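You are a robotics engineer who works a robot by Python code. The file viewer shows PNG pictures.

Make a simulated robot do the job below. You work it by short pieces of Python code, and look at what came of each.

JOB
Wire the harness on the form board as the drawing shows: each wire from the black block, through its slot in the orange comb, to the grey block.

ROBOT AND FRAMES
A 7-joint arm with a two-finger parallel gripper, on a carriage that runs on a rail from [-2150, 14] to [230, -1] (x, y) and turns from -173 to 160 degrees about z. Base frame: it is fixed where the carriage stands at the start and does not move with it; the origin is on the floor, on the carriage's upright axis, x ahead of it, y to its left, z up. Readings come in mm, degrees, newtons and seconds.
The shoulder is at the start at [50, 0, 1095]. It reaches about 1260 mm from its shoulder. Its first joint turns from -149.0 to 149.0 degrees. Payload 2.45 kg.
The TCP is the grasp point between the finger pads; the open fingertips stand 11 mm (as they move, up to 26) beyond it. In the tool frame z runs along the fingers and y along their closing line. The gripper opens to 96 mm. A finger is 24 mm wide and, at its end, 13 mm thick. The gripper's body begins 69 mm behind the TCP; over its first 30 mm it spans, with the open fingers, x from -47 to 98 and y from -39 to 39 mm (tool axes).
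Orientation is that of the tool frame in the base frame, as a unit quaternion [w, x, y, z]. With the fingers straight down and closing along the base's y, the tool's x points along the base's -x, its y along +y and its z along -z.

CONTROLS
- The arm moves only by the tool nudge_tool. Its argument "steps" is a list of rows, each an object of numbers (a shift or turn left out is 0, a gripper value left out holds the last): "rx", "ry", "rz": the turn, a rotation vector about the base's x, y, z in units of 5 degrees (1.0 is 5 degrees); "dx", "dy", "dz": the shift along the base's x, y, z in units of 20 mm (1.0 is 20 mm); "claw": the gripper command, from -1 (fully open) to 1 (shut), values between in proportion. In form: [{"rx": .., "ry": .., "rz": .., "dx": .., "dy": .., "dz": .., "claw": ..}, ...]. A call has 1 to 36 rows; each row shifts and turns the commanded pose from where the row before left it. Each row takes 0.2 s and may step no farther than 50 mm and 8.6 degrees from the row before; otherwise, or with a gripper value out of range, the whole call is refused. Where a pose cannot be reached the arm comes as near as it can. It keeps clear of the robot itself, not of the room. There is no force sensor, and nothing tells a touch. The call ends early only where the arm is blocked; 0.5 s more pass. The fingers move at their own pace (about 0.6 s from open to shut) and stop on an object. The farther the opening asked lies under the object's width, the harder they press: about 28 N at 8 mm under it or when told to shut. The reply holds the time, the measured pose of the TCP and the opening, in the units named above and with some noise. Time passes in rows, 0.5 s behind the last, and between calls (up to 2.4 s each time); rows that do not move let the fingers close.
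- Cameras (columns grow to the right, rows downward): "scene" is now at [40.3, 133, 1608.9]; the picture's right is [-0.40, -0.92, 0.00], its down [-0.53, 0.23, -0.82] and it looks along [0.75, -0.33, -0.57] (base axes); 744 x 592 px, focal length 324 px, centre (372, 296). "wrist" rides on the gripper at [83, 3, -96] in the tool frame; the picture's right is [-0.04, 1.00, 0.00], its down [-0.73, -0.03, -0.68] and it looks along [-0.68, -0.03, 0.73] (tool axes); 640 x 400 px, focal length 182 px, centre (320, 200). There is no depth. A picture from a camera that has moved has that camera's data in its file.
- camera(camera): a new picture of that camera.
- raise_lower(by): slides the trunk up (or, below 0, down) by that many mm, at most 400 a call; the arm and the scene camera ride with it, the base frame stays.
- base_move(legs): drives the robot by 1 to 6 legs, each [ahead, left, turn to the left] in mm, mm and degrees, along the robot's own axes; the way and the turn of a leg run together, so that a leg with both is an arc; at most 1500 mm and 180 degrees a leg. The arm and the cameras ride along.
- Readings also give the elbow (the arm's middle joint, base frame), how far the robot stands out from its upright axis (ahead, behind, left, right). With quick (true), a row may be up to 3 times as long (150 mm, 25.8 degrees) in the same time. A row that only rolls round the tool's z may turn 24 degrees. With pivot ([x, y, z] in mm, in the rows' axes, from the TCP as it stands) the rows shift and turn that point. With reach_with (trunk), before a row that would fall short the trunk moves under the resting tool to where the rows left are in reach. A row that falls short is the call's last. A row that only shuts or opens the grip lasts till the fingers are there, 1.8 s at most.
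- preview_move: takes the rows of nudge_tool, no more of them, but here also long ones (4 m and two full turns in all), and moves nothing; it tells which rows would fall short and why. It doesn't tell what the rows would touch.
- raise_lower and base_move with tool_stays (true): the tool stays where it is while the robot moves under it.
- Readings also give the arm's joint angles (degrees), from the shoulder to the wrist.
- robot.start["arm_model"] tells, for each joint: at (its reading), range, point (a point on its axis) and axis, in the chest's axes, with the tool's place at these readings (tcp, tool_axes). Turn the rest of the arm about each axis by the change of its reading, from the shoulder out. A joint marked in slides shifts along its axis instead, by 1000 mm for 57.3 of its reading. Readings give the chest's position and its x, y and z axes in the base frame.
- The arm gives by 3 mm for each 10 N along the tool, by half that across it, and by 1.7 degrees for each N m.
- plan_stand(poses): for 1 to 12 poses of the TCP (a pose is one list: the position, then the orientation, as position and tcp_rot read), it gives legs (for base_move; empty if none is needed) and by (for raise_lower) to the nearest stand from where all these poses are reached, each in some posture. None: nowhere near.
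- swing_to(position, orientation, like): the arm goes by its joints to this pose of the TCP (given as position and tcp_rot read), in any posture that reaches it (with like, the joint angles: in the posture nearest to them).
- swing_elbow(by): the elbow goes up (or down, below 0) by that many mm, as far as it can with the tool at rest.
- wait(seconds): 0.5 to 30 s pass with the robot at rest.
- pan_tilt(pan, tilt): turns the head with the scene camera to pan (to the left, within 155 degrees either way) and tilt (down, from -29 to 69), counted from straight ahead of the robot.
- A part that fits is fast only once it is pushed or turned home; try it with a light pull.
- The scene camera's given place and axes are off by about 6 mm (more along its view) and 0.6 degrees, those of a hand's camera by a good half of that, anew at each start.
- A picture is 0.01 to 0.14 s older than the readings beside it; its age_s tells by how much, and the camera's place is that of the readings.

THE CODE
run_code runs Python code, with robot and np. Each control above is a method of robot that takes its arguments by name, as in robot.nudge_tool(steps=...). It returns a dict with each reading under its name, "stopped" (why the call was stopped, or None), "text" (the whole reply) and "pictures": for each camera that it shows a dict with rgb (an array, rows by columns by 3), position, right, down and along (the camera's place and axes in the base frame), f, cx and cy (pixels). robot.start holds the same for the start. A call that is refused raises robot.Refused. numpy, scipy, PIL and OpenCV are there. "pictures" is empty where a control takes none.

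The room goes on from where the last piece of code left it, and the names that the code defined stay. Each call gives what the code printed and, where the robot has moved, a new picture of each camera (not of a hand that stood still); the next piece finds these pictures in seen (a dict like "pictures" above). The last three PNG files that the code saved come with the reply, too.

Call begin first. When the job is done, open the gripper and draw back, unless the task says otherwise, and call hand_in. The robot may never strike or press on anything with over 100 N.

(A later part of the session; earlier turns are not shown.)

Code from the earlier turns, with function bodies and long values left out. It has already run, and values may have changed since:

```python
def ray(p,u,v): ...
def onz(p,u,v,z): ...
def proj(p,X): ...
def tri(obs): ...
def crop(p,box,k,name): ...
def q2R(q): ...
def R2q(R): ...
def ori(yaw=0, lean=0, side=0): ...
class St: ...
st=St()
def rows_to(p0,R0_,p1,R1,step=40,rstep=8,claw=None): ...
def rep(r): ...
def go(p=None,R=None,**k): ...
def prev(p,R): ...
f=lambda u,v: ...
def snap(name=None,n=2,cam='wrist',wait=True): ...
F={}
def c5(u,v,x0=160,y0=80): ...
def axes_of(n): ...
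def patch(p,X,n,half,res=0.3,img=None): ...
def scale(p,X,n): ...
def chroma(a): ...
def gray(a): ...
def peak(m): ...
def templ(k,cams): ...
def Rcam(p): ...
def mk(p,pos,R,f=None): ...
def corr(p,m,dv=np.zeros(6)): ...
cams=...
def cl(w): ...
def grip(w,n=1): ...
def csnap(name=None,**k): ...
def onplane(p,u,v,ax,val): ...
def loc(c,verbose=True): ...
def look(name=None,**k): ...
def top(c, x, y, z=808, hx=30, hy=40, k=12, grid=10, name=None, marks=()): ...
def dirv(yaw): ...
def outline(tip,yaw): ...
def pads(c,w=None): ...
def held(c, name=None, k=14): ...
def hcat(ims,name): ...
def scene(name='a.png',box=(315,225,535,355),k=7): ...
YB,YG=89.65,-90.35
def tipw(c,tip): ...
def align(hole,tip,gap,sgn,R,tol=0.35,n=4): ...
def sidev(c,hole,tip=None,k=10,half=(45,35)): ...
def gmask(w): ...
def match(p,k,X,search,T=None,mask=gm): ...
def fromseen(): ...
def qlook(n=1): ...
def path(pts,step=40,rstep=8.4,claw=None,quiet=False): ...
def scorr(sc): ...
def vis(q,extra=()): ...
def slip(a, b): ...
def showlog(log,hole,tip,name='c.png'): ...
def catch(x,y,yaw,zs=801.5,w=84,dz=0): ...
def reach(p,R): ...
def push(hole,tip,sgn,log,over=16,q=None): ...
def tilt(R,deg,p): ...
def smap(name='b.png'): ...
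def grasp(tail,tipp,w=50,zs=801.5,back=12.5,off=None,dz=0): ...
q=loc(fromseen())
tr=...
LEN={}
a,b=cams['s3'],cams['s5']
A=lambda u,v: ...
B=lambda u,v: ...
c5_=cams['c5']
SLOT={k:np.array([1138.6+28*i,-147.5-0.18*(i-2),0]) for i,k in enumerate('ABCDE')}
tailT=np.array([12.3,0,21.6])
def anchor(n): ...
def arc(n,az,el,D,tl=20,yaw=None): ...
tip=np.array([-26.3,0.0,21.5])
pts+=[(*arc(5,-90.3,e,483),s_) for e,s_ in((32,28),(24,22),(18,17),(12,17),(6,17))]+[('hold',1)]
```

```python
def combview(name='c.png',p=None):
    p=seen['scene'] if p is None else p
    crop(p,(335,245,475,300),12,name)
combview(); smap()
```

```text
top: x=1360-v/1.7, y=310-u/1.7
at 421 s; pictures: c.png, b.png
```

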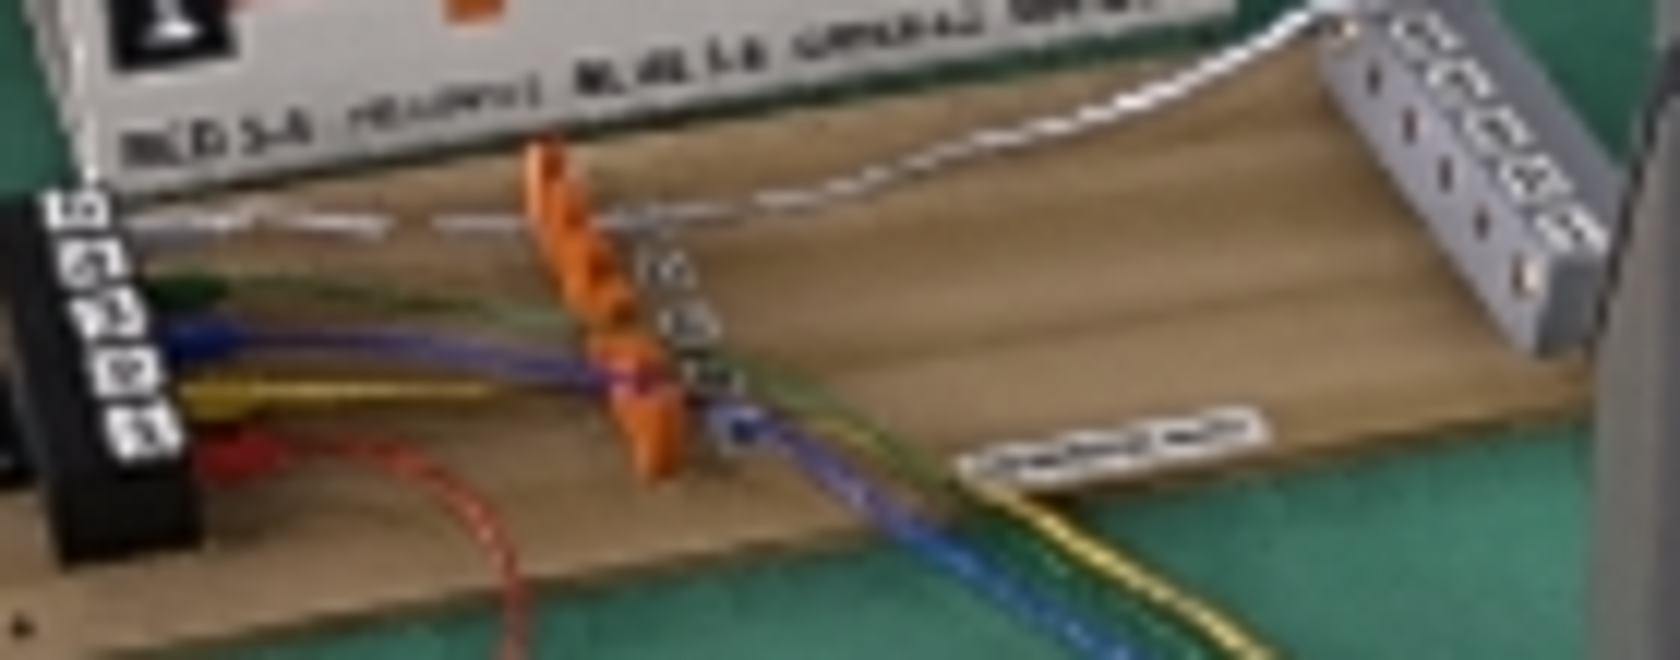

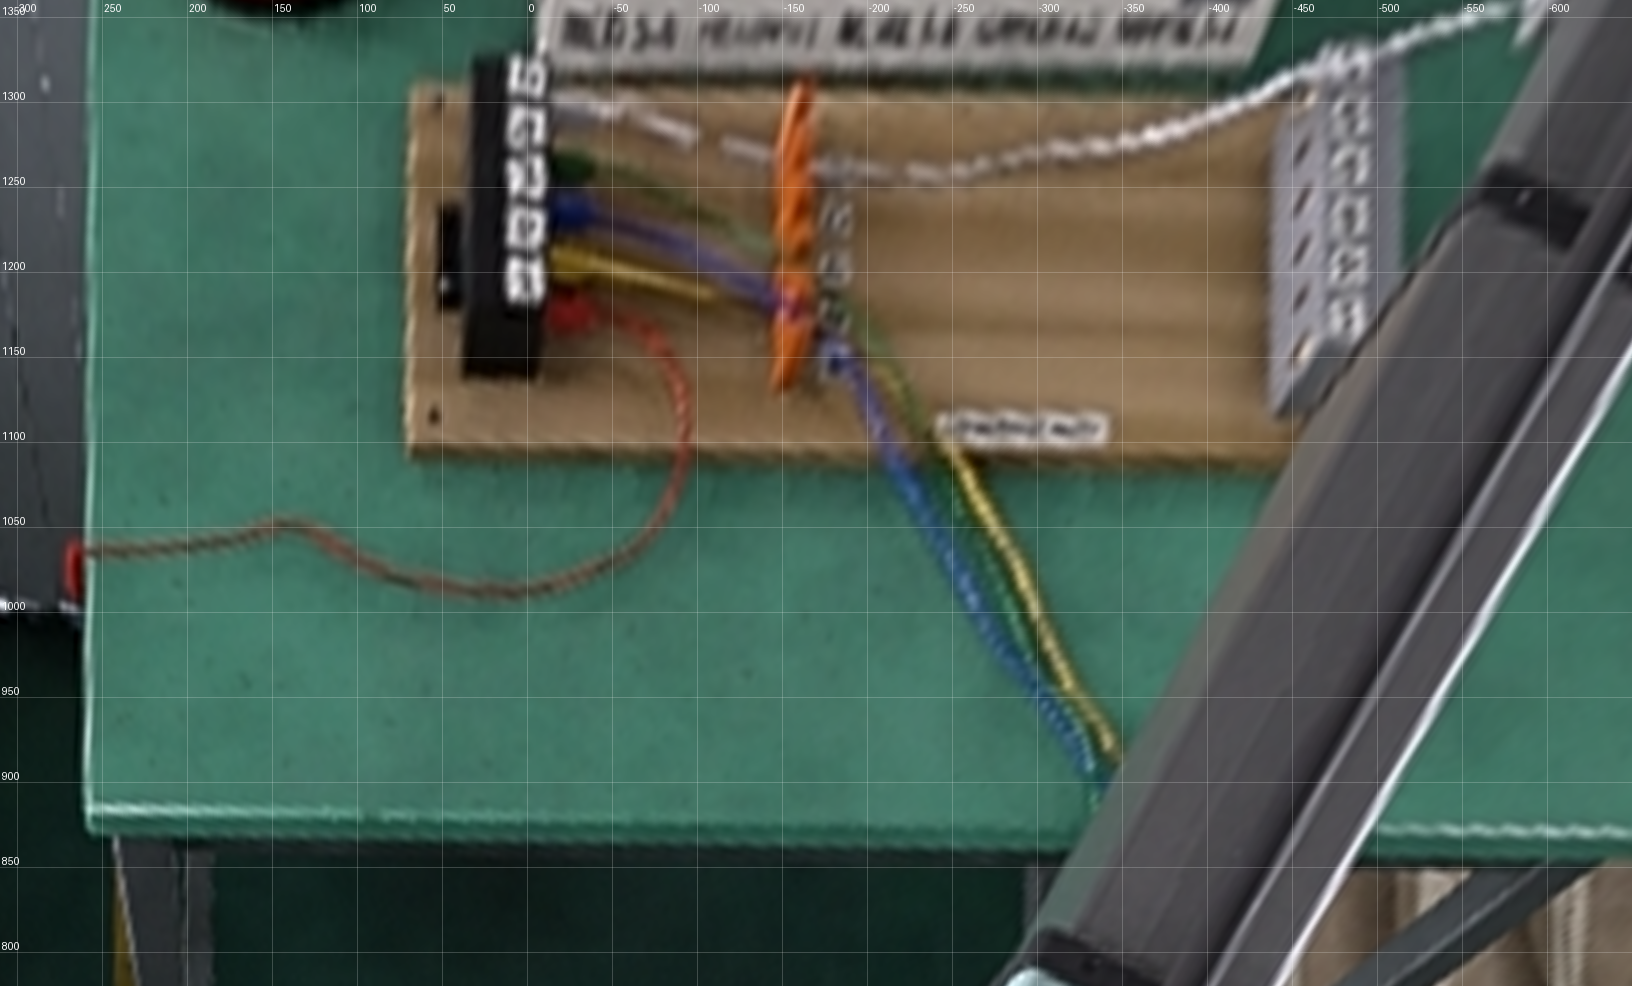

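```python
R=ori(YG,0); off=np.array([0.8,0,0.8])
P=F['gh3'][0]-R.apply(tip)+[0,6,0]-off
pa=np.array([1245,-445,892.]); pb=np.array([1238,-396,885.]); pc=np.array([1222,-392,866.])
print(reach(pa,tilt(R,10,pa)),reach(pb,tilt(R,4,pb)),P)
path([(pa,tilt(R,10,pa),18),(pb,tilt(R,4,pb),16),(pc,R,12),(P+[0,3,3],R,12),(P,R,5)])
```

```text
(np.float64(1029.7), np.float64(80.6)) (np.float64(1026.2), np.float64(86.3)) [1177.78 -400.    858.13]
t 428.4 pos [1177.9, -401.5, 858.2] err [ 0.12 -1.5   0.07] rerr [ 0.32 -0.   -0.3 ] grip 11.2 stop None
at 429 s; pictures: scene, wrist
```

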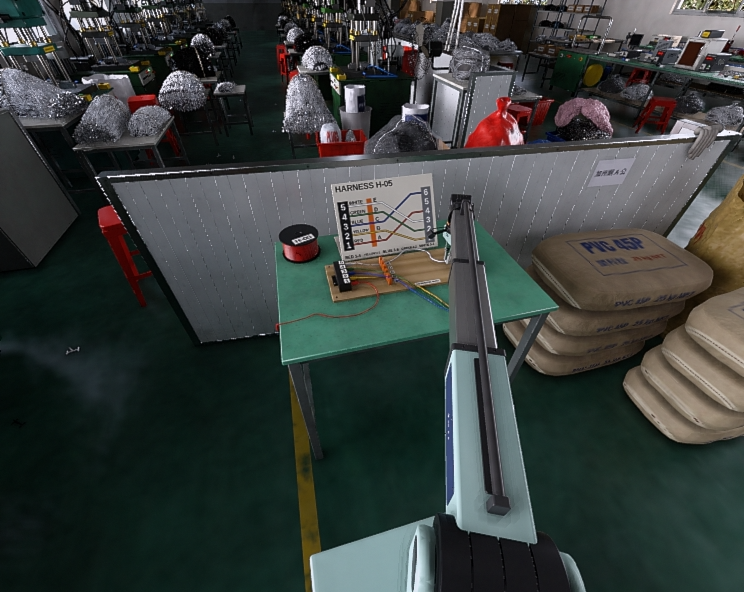

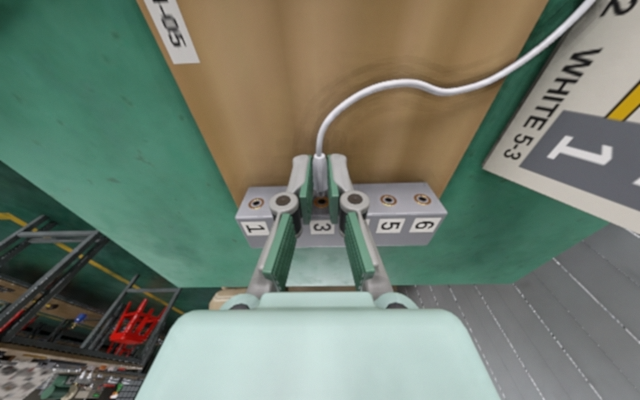

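```python
q=loc(fromseen()); print(F['gh3'][0]-tipw(q,tip)); hcat([held(q),sidev(q,'gh3',tip,k=8)],'a.png'); combview()
```

```text
loc 8 ['gh1', 'gl1', 'gl3', 'gh5', 'gl5', 'gh6', 'gl6', 'H2'] d [-0.7  -0.53 -0.61 -0.1   0.01  0.03] maxres 0.20
 true tcp [1178.25 -401.39  858.86] true-cmd [ 0.47 -1.39  0.73] [ 0.1  -0.03 -0.39] read-cmd [ 0.12 -1.5   0.07]
[ 0.5  -4.65  0.11]
at 429 s; pictures: a.png, c.png
```

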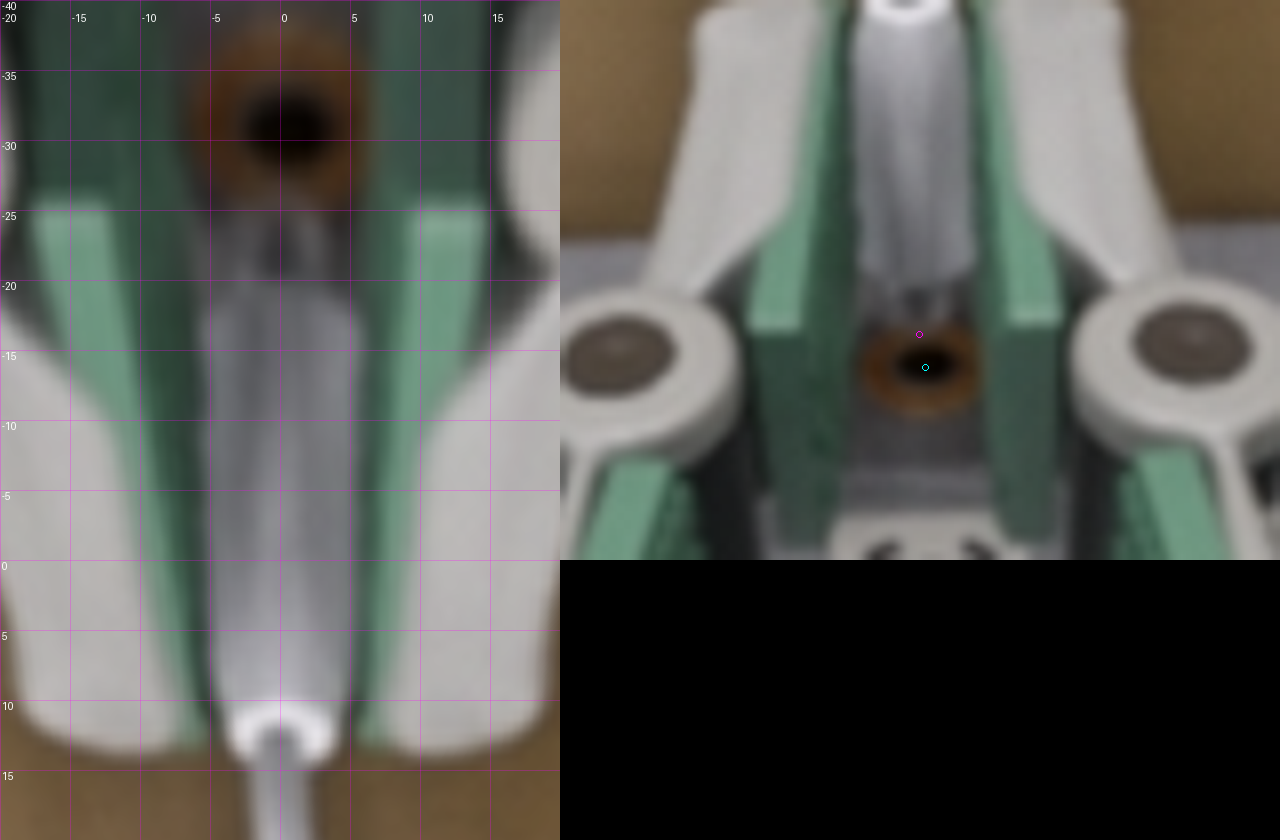

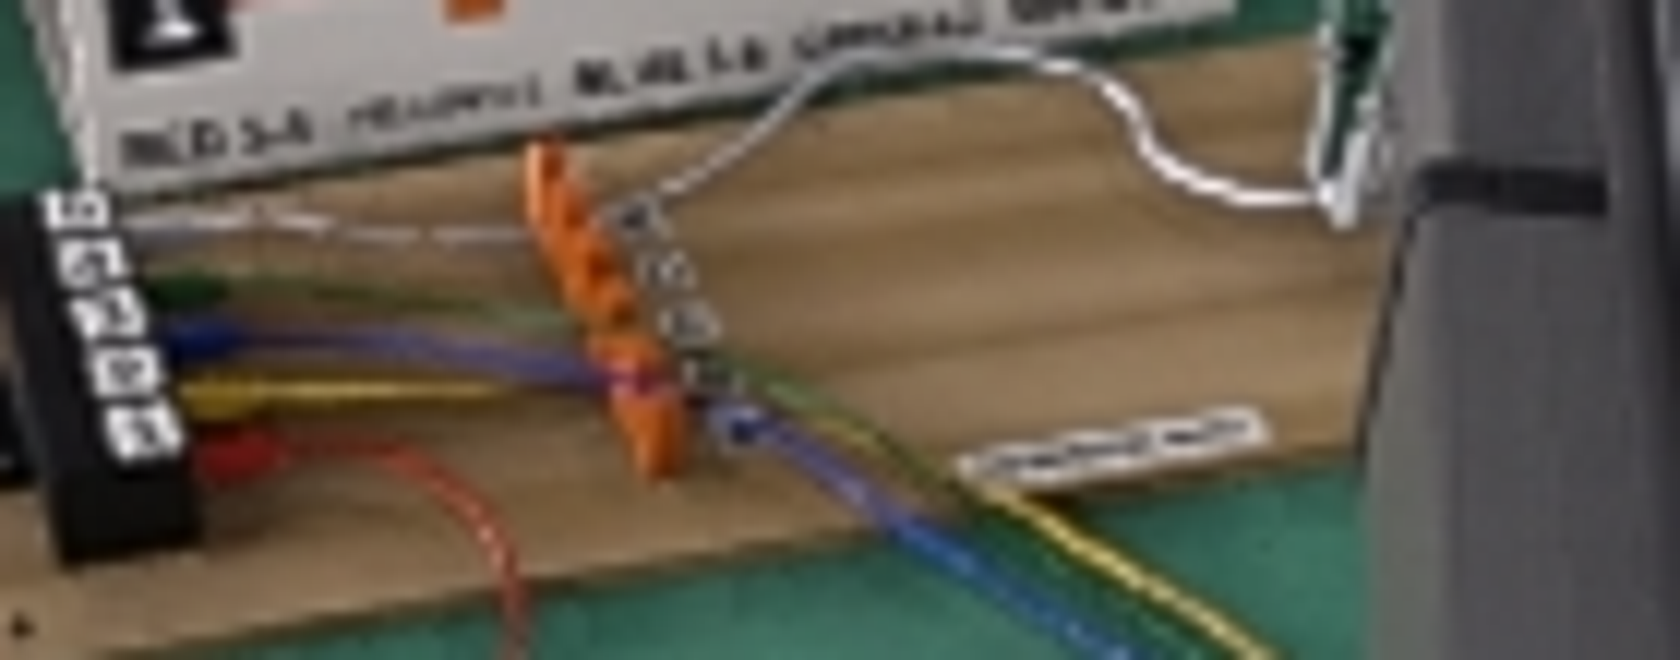

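```python
log=[]
try:
    ph=push('gh3',tip,-1,log,q=q)
    path([(ph,None,4),('w',18),(ph+[0,0,30],None,15),(ph+[-10,10,70],None,48),('set',70),([930,-320,905],ori(-150,0),40)])
finally:
    showlog(log,'gh3',tip)
```

```text
tip err [0.5  0.35 0.11]
 loc 6 ['gh1', 'gl1', 'gh5', 'gl5', 'gh6', 'gl6'] d [-0.84 -0.38  0.18 -0.03  0.02 -0.02] maxres 0.14
 true tcp [1178.28 -417.08  858.85] true-cmd [-0.    3.57  0.6 ] [ 0.67 -0.05 -0.29] read-cmd [-0.38  2.05 -0.14]
  depth 10.824723192502404 slip (np.float64(-0.2125), 0.9837759733200073) lat [ 0.42 10.82  0.39]
 loc 6 ['gh1', 'gl1', 'gh5', 'gl5', 'gh6', 'gl6'] d [-0.65  0.4  -0.   -0.01 -0.01 -0.07] maxres 0.27
 true tcp [1178.18 -416.7   858.68] true-cmd [-0.1  -3.72  0.44] [ 0.03 -0.16 -0.34] read-cmd [-0.48 -5.32 -0.34]
  depth under pull 10.684805538666637
t 440.4 pos [932.2, -325.0, 904.9] err [ 2.2 -5.  -0.1] rerr [ 0.06 -0.22 -0.2 ] grip 70.4 stop None
at 441 s; pictures: scene, wrist, c.png
```

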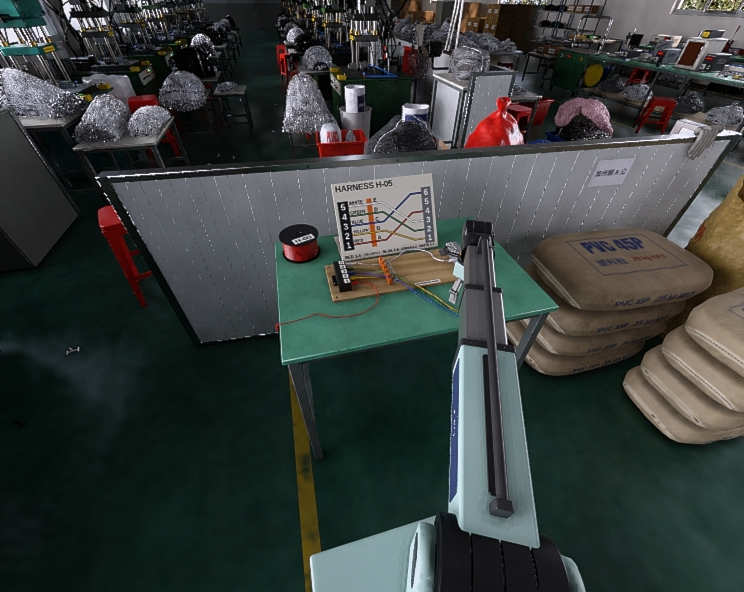

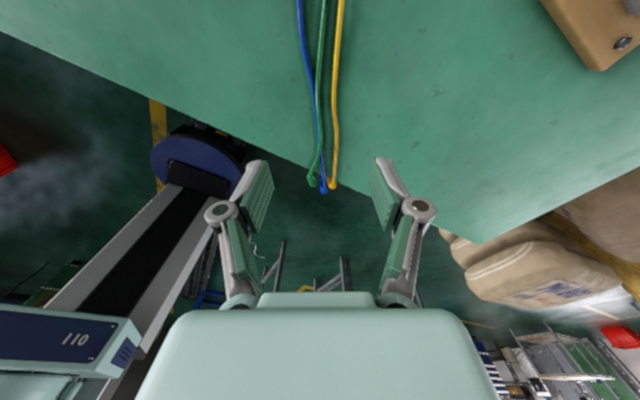

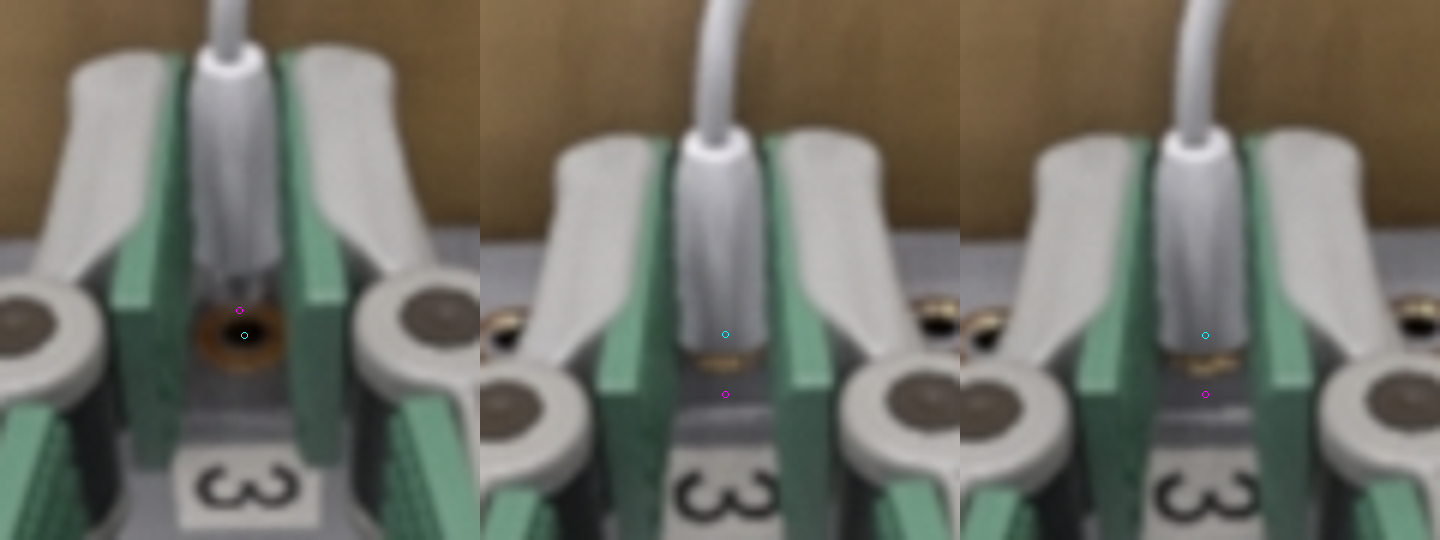

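```python
q=loc(fromseen()); top(q,930,-320,z=804,hx=90,hy=80,k=7,grid=10,name='a.png'); smap()
```

```text
loc: no features
 true tcp [ 933.73 -322.57  905.23] true-cmd [ 3.73 -2.57  0.23] [ 0.12 -0.26 -0.22] read-cmd [ 2.2 -5.  -0.1]
top: x=1020-v/7, y=-240-u/7
top: x=1360-v/1.7, y=310-u/1.7
at 441 s; pictures: a.png, b.png
```

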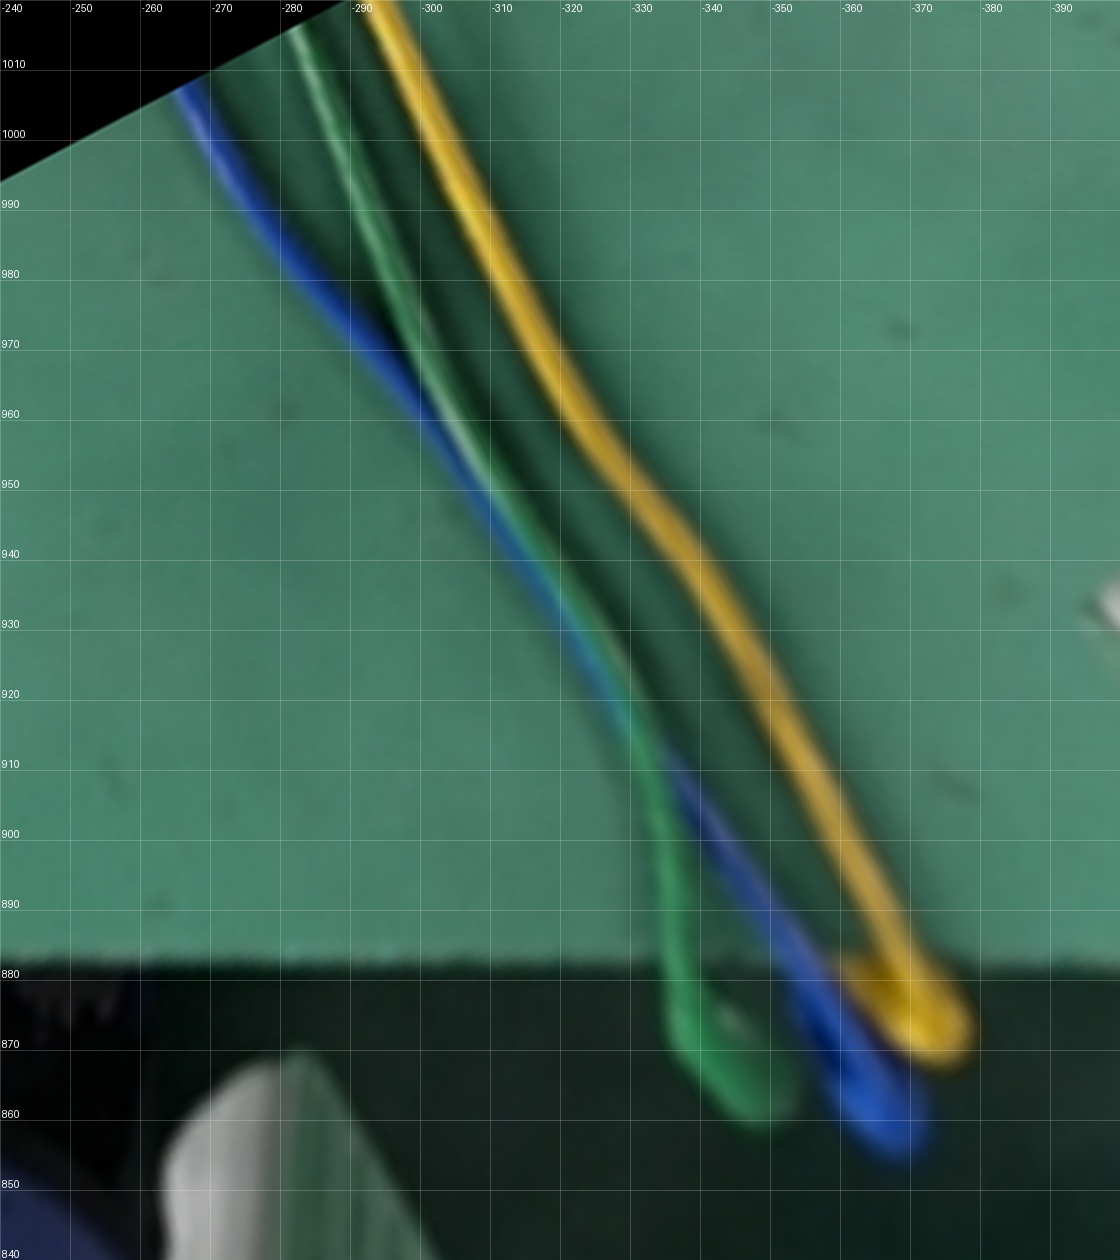

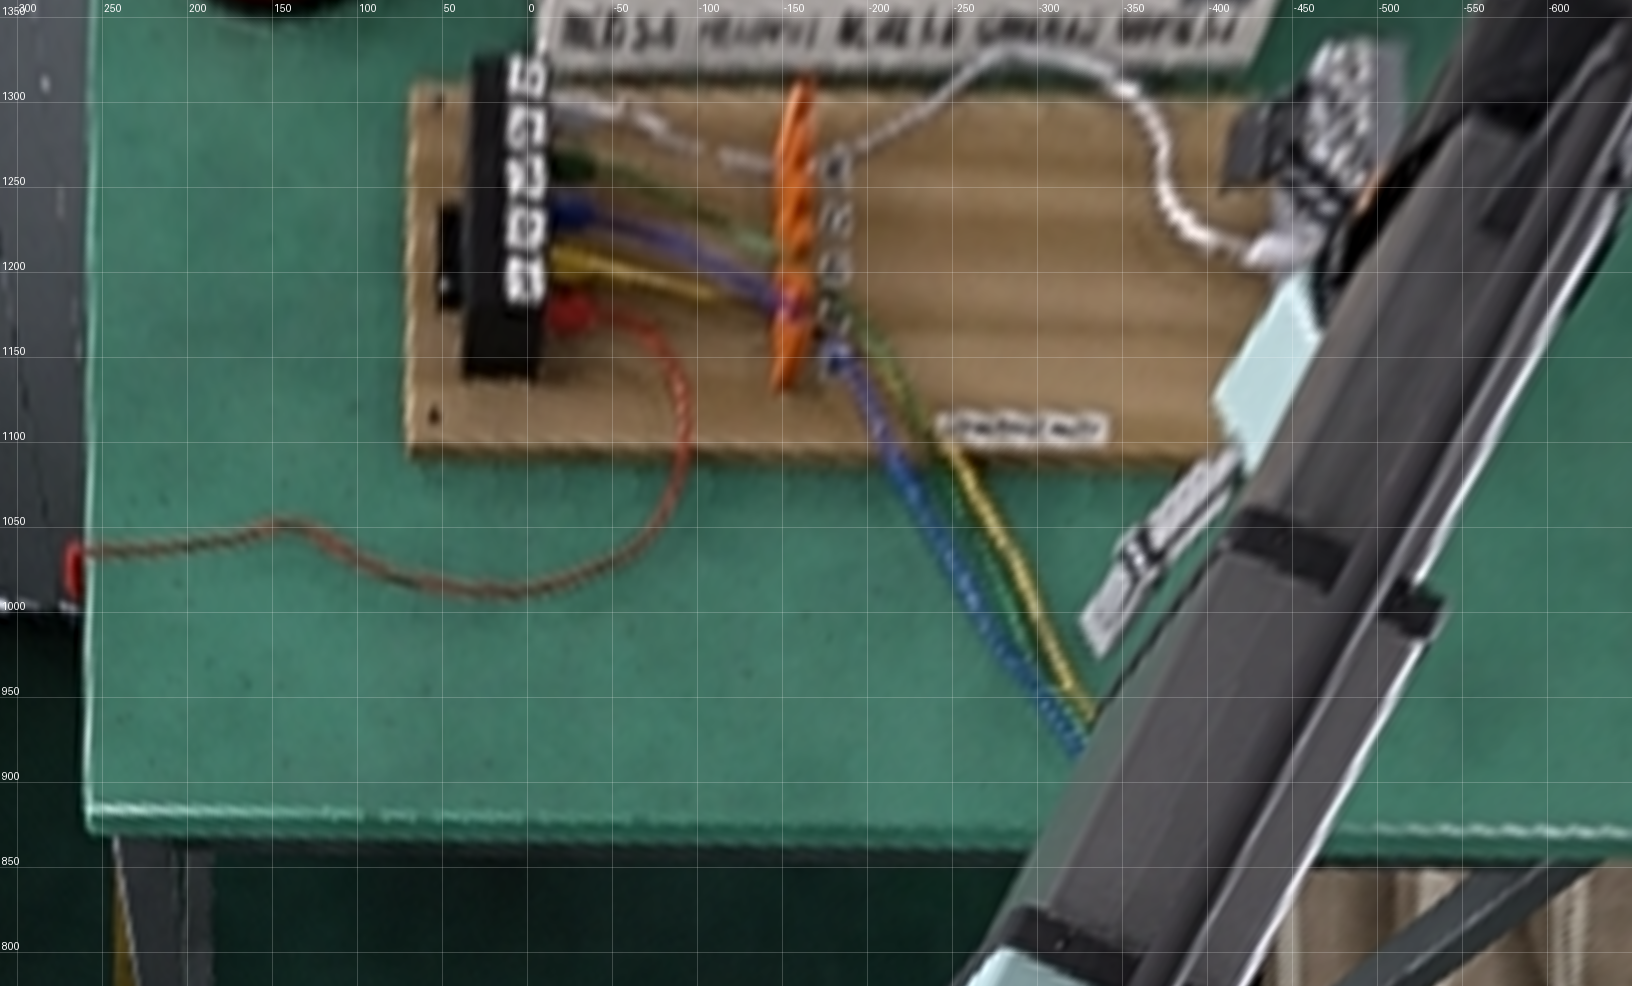

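```python
st.p=st.p+[2,-2,0]
n_=dirv(-151+90)
tg=np.array([915,-352.3,0])+n_*2
path([('set',10),(tg+[0,0,842]-np.array([1,-0.5,0]),ori(-151,0),30),('hold',1)])
```

```text
t 445.2 pos [915.3, -354.1, 842.2] err [ 0.33 -0.55  0.2 ] rerr [ 0.2  -0.3  -0.04] grip 10.4 stop None
at 446 s; pictures: scene, wrist
```

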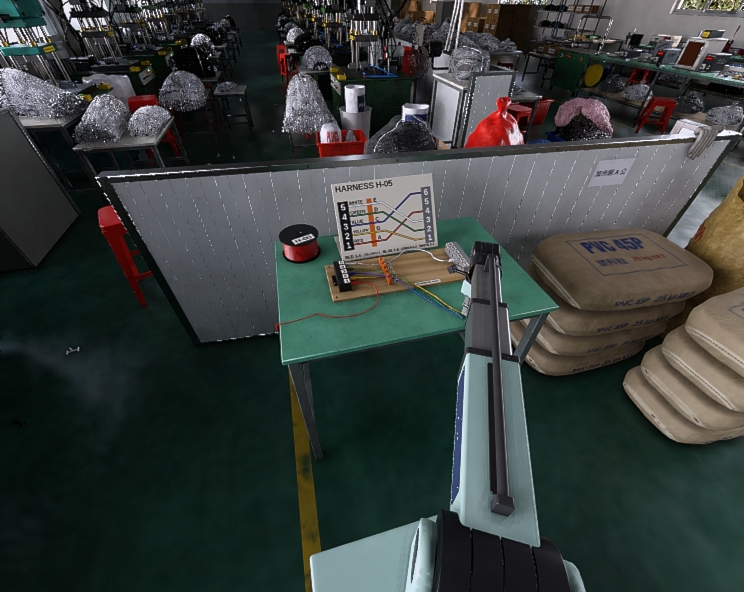

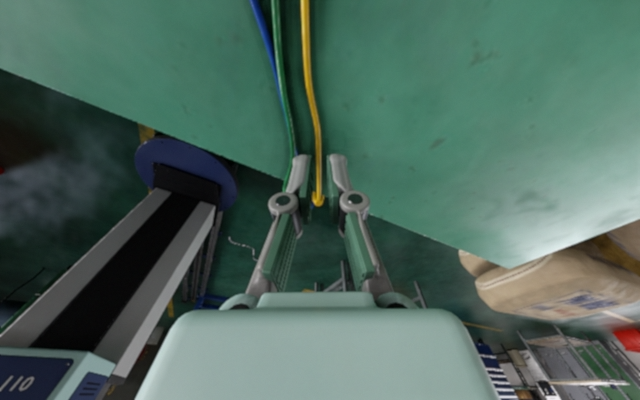

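```python
q=loc(fromseen()); top(q,920,-345,z=803.5,hx=45,hy=50,k=11,grid=10,name='a.png',marks=pads(q));
```

```text
loc: no features
 true tcp [ 914.94 -353.88  843.  ] true-cmd [-0.03 -0.33  1.  ] [ 0.04 -0.16 -0.01] read-cmd [ 0.33 -0.55  0.2 ]
top: x=965-v/11, y=-295-u/11
at 446 s; pictures: a.png
```

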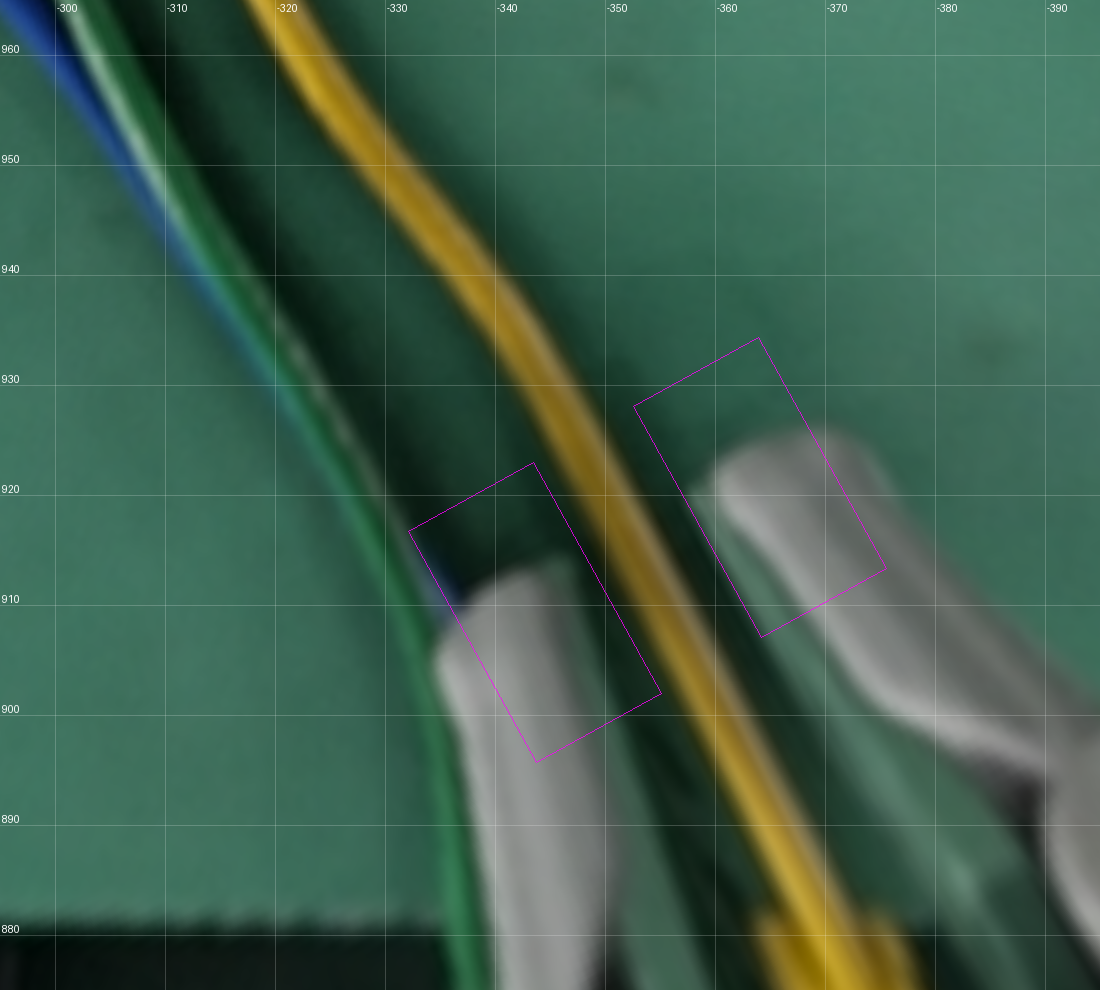

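```python
p_=st.p+n_*1.7; p_[2]=826.4
S_=SLOT['B']; rad=np.linalg.norm((p_-S_)[:2]); print(rad)
d_=dirv(-120)
path([(p_+[0,0,10],None,8),(p_,None,5),('hold',1),('w',0),('hold',1),(p_+dirv(-151)*-4+[0,0,25],None,13),(p_+dirv(-151)*-8+[0,0,62],None,20),
      (S_+dirv(-132)*(rad-8)+[0,0,890],ori(-134,0),22),(S_+d_*(rad-6)+[0,0,885],ori(-120,0),22),('hold',2),(S_+d_*(rad-4)+[0,0,865],None,12),(S_+d_*(rad-26)+[0,0,827.5],None,12),('hold',1)])
q=qlook(); crop(q,(200,80,440,240),5,'c.png')
path([('w',20),(st.p+[0,0,22],None,22),('set',84),(st.p+d_*45+[0,0,45],None,30)])
```

```text
325.6527712526766
t 454.9 pos [1015.2, -406.8, 829.3] err [-1.57  0.03  1.8 ] rerr [ 0.2   0.11 -0.25] grip 0.0 stop None
 loc 2 ['gh1', 'gl1'] d [ 0.29  0.96 -0.35  0.02  0.01  0.04] maxres 0.04
 true tcp [1015.44 -405.83  829.05] true-cmd [-1.33  1.    1.55] [ 0.32  0.06 -0.25] read-cmd [-1.57  0.03  1.8 ]
t 458.2 pos [993.3, -445.6, 874.4] err [-0.97  0.2   1.9 ] rerr [ 0.26  0.02 -0.25] grip 83.7 stop None
at 459 s; pictures: scene, wrist, c.png
```

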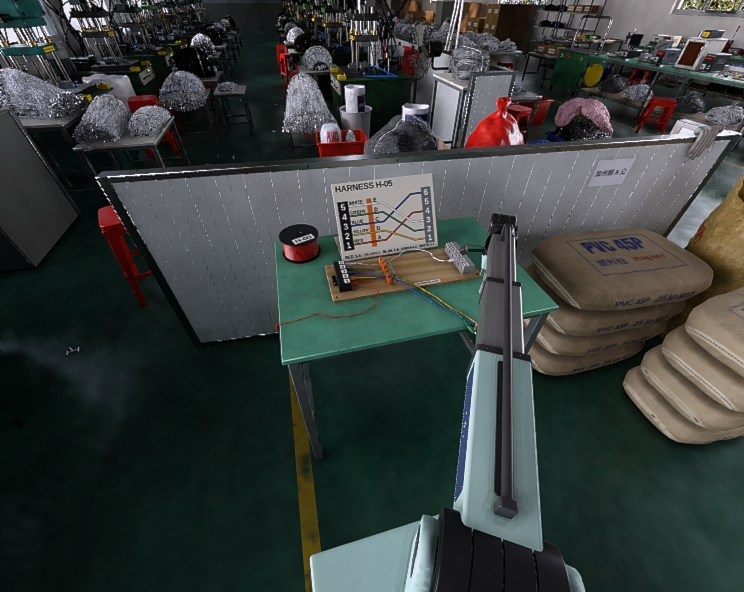

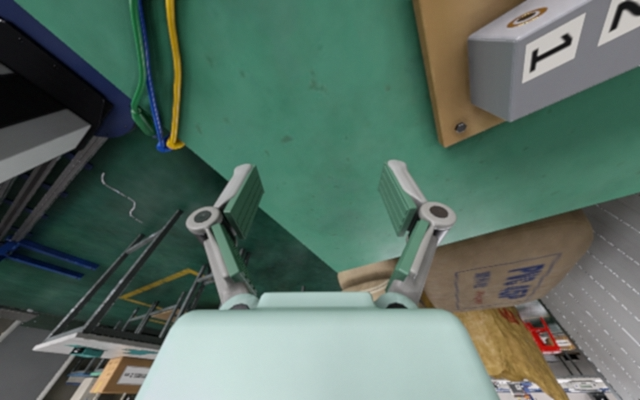

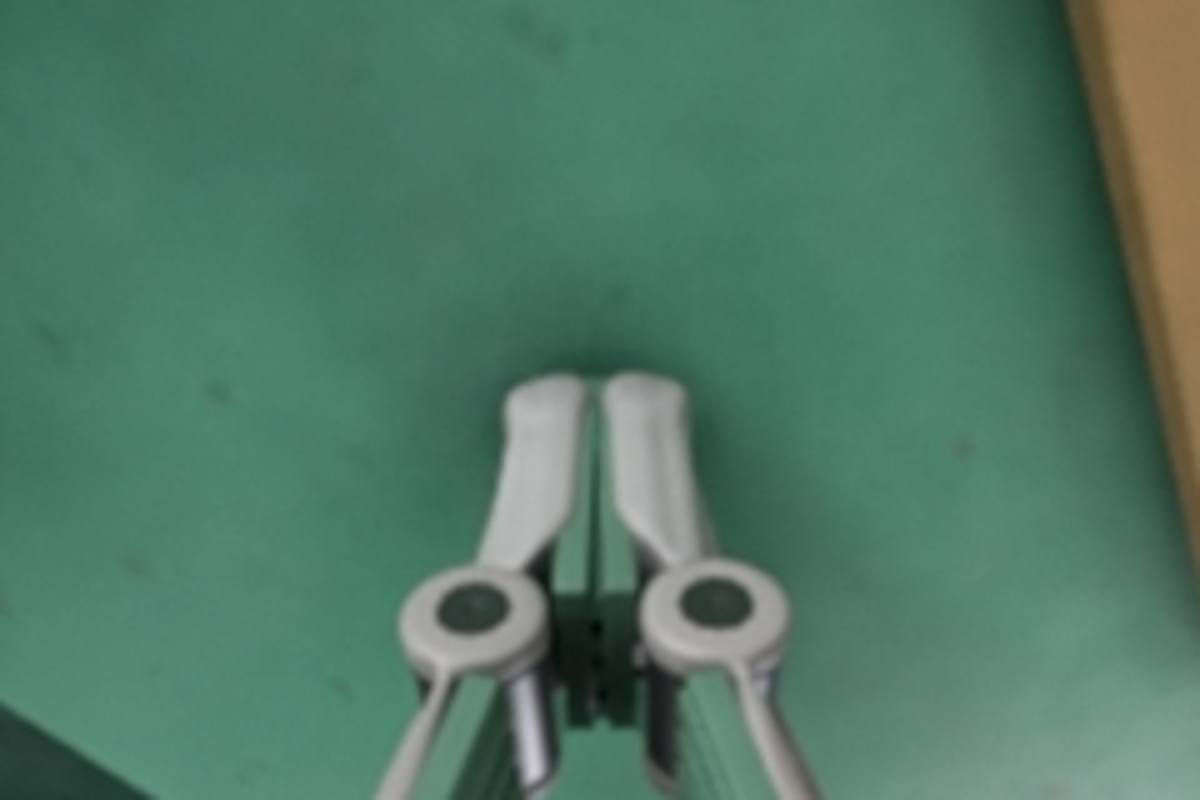

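```python
q=loc(fromseen()); top(q,990,-450,z=807.5,hx=90,hy=100,k=6,grid=10,name='a.png'); smap()
```

```text
loc: no features
 true tcp [ 993.83 -444.83  874.28] true-cmd [-0.44  0.97  1.78] [ 0.25  0.07 -0.34] read-cmd [-0.97  0.2   1.9 ]
top: x=1080-v/6, y=-350-u/6
top: x=1360-v/1.7, y=310-u/1.7
at 459 s; pictures: a.png, b.png
```

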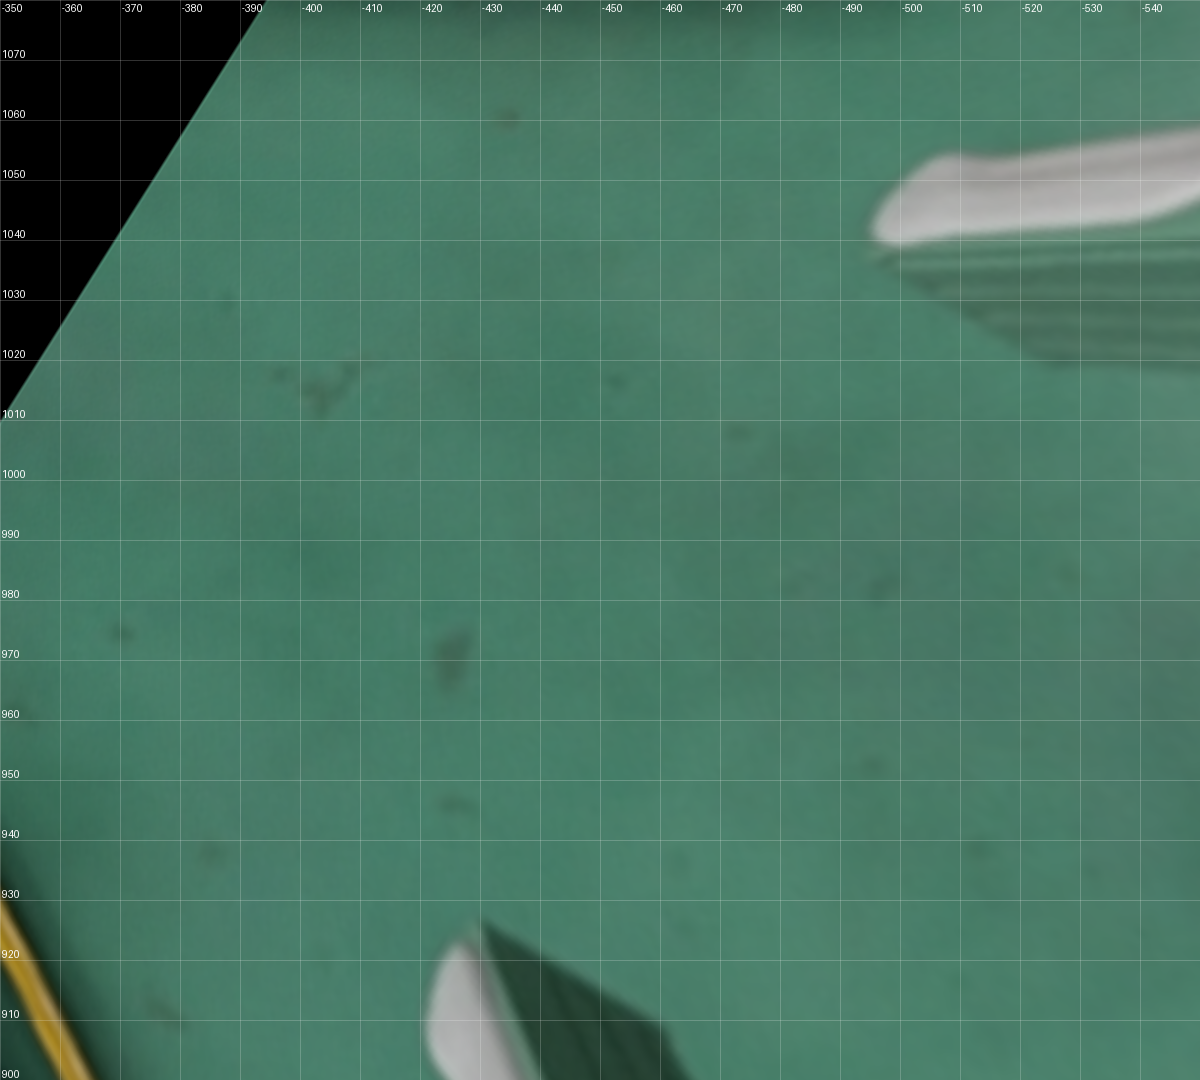

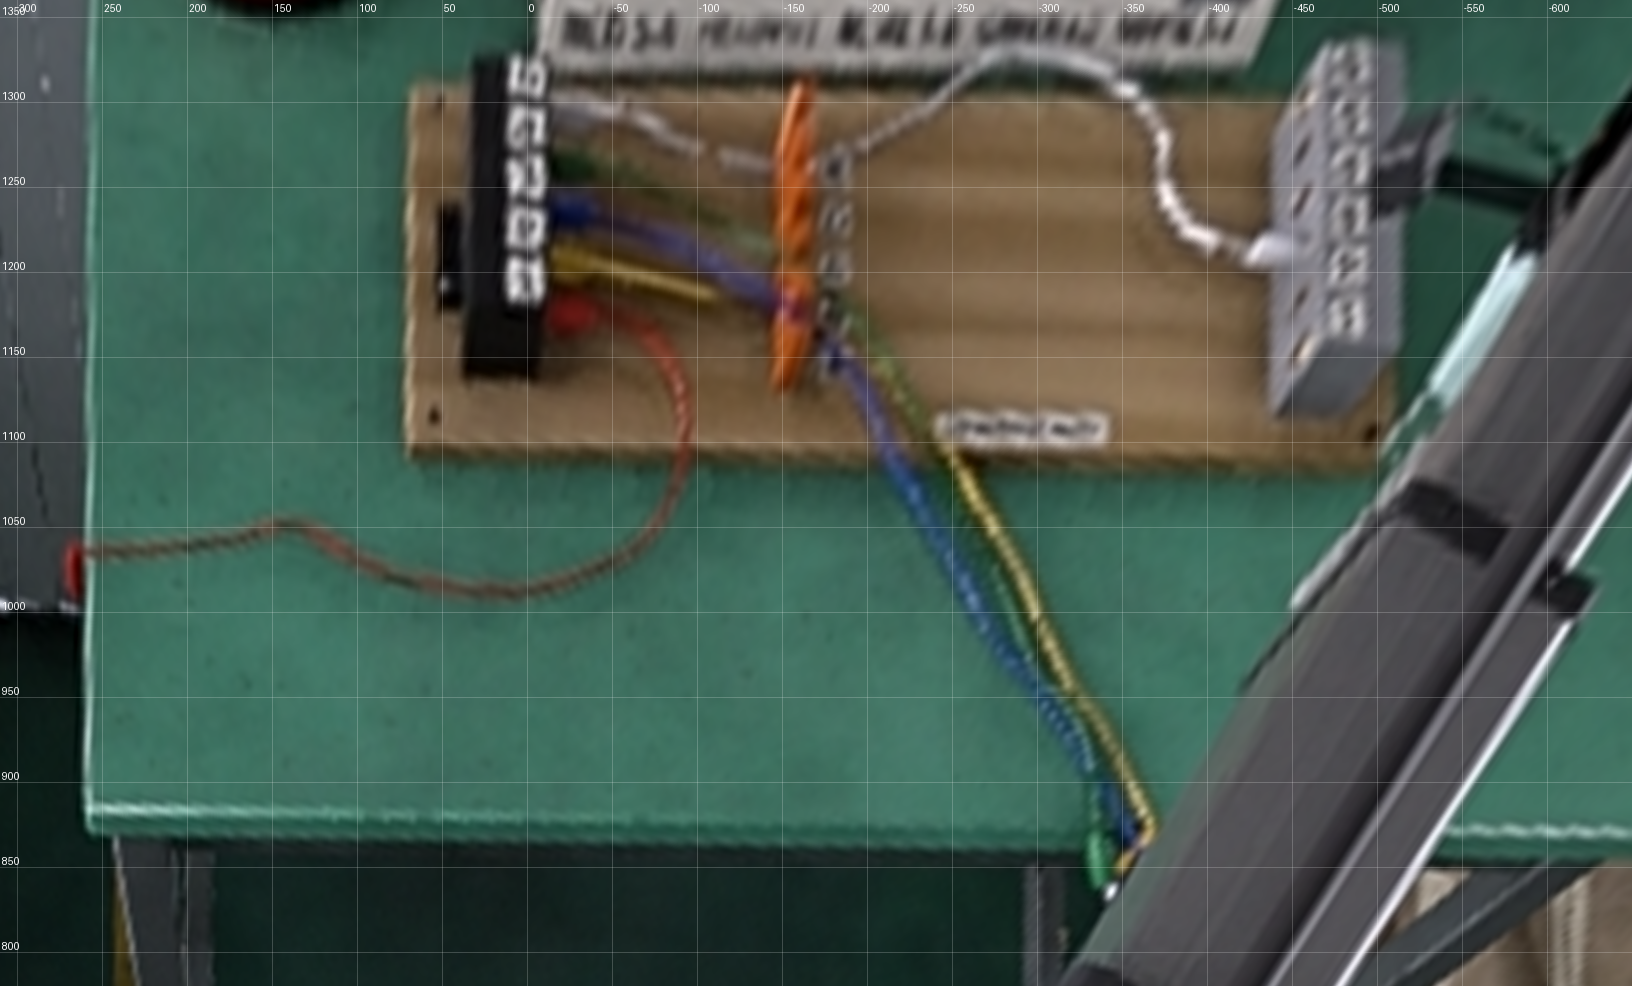

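```python
st.p=st.p+[-0.5,0.5,1.7]
tg=np.array([915,-352.3,0])+n_*3.3
path([('set',10),(tg+[0,0,870],ori(-151,0),30),(tg+[0,0,842],None,15),('hold',1)])
```

```text
t 463.4 pos [914.7, -356.1, 840.4] err [-1.9  -0.91 -1.6 ] rerr [ 0.17 -0.19 -0.04] grip 9.3 stop None
at 464 s; pictures: scene, wrist
```

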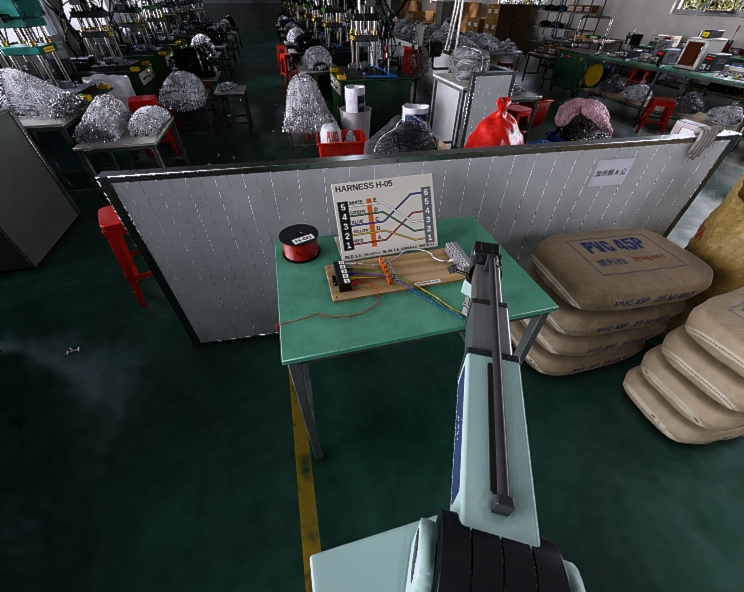

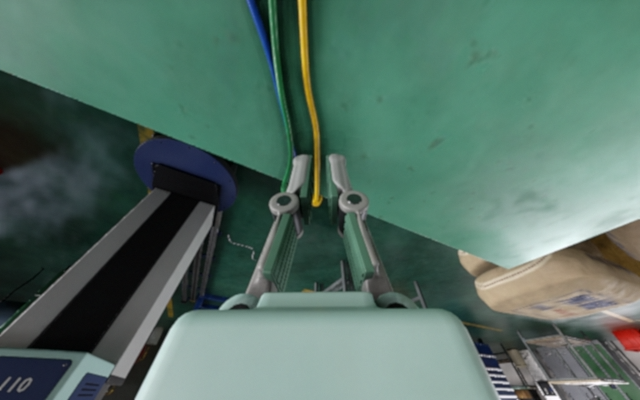

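```python
q=loc(fromseen()); top(q,920,-345,z=803.5,hx=45,hy=50,k=11,grid=10,name='a.png',marks=pads(q));
```

```text
loc: no features
 true tcp [ 916.04 -355.28  842.33] true-cmd [-0.56 -0.09  0.33] [-0.03 -0.17 -0.19] read-cmd [-1.9  -0.91 -1.6 ]
top: x=965-v/11, y=-295-u/11
at 464 s; pictures: a.png
```

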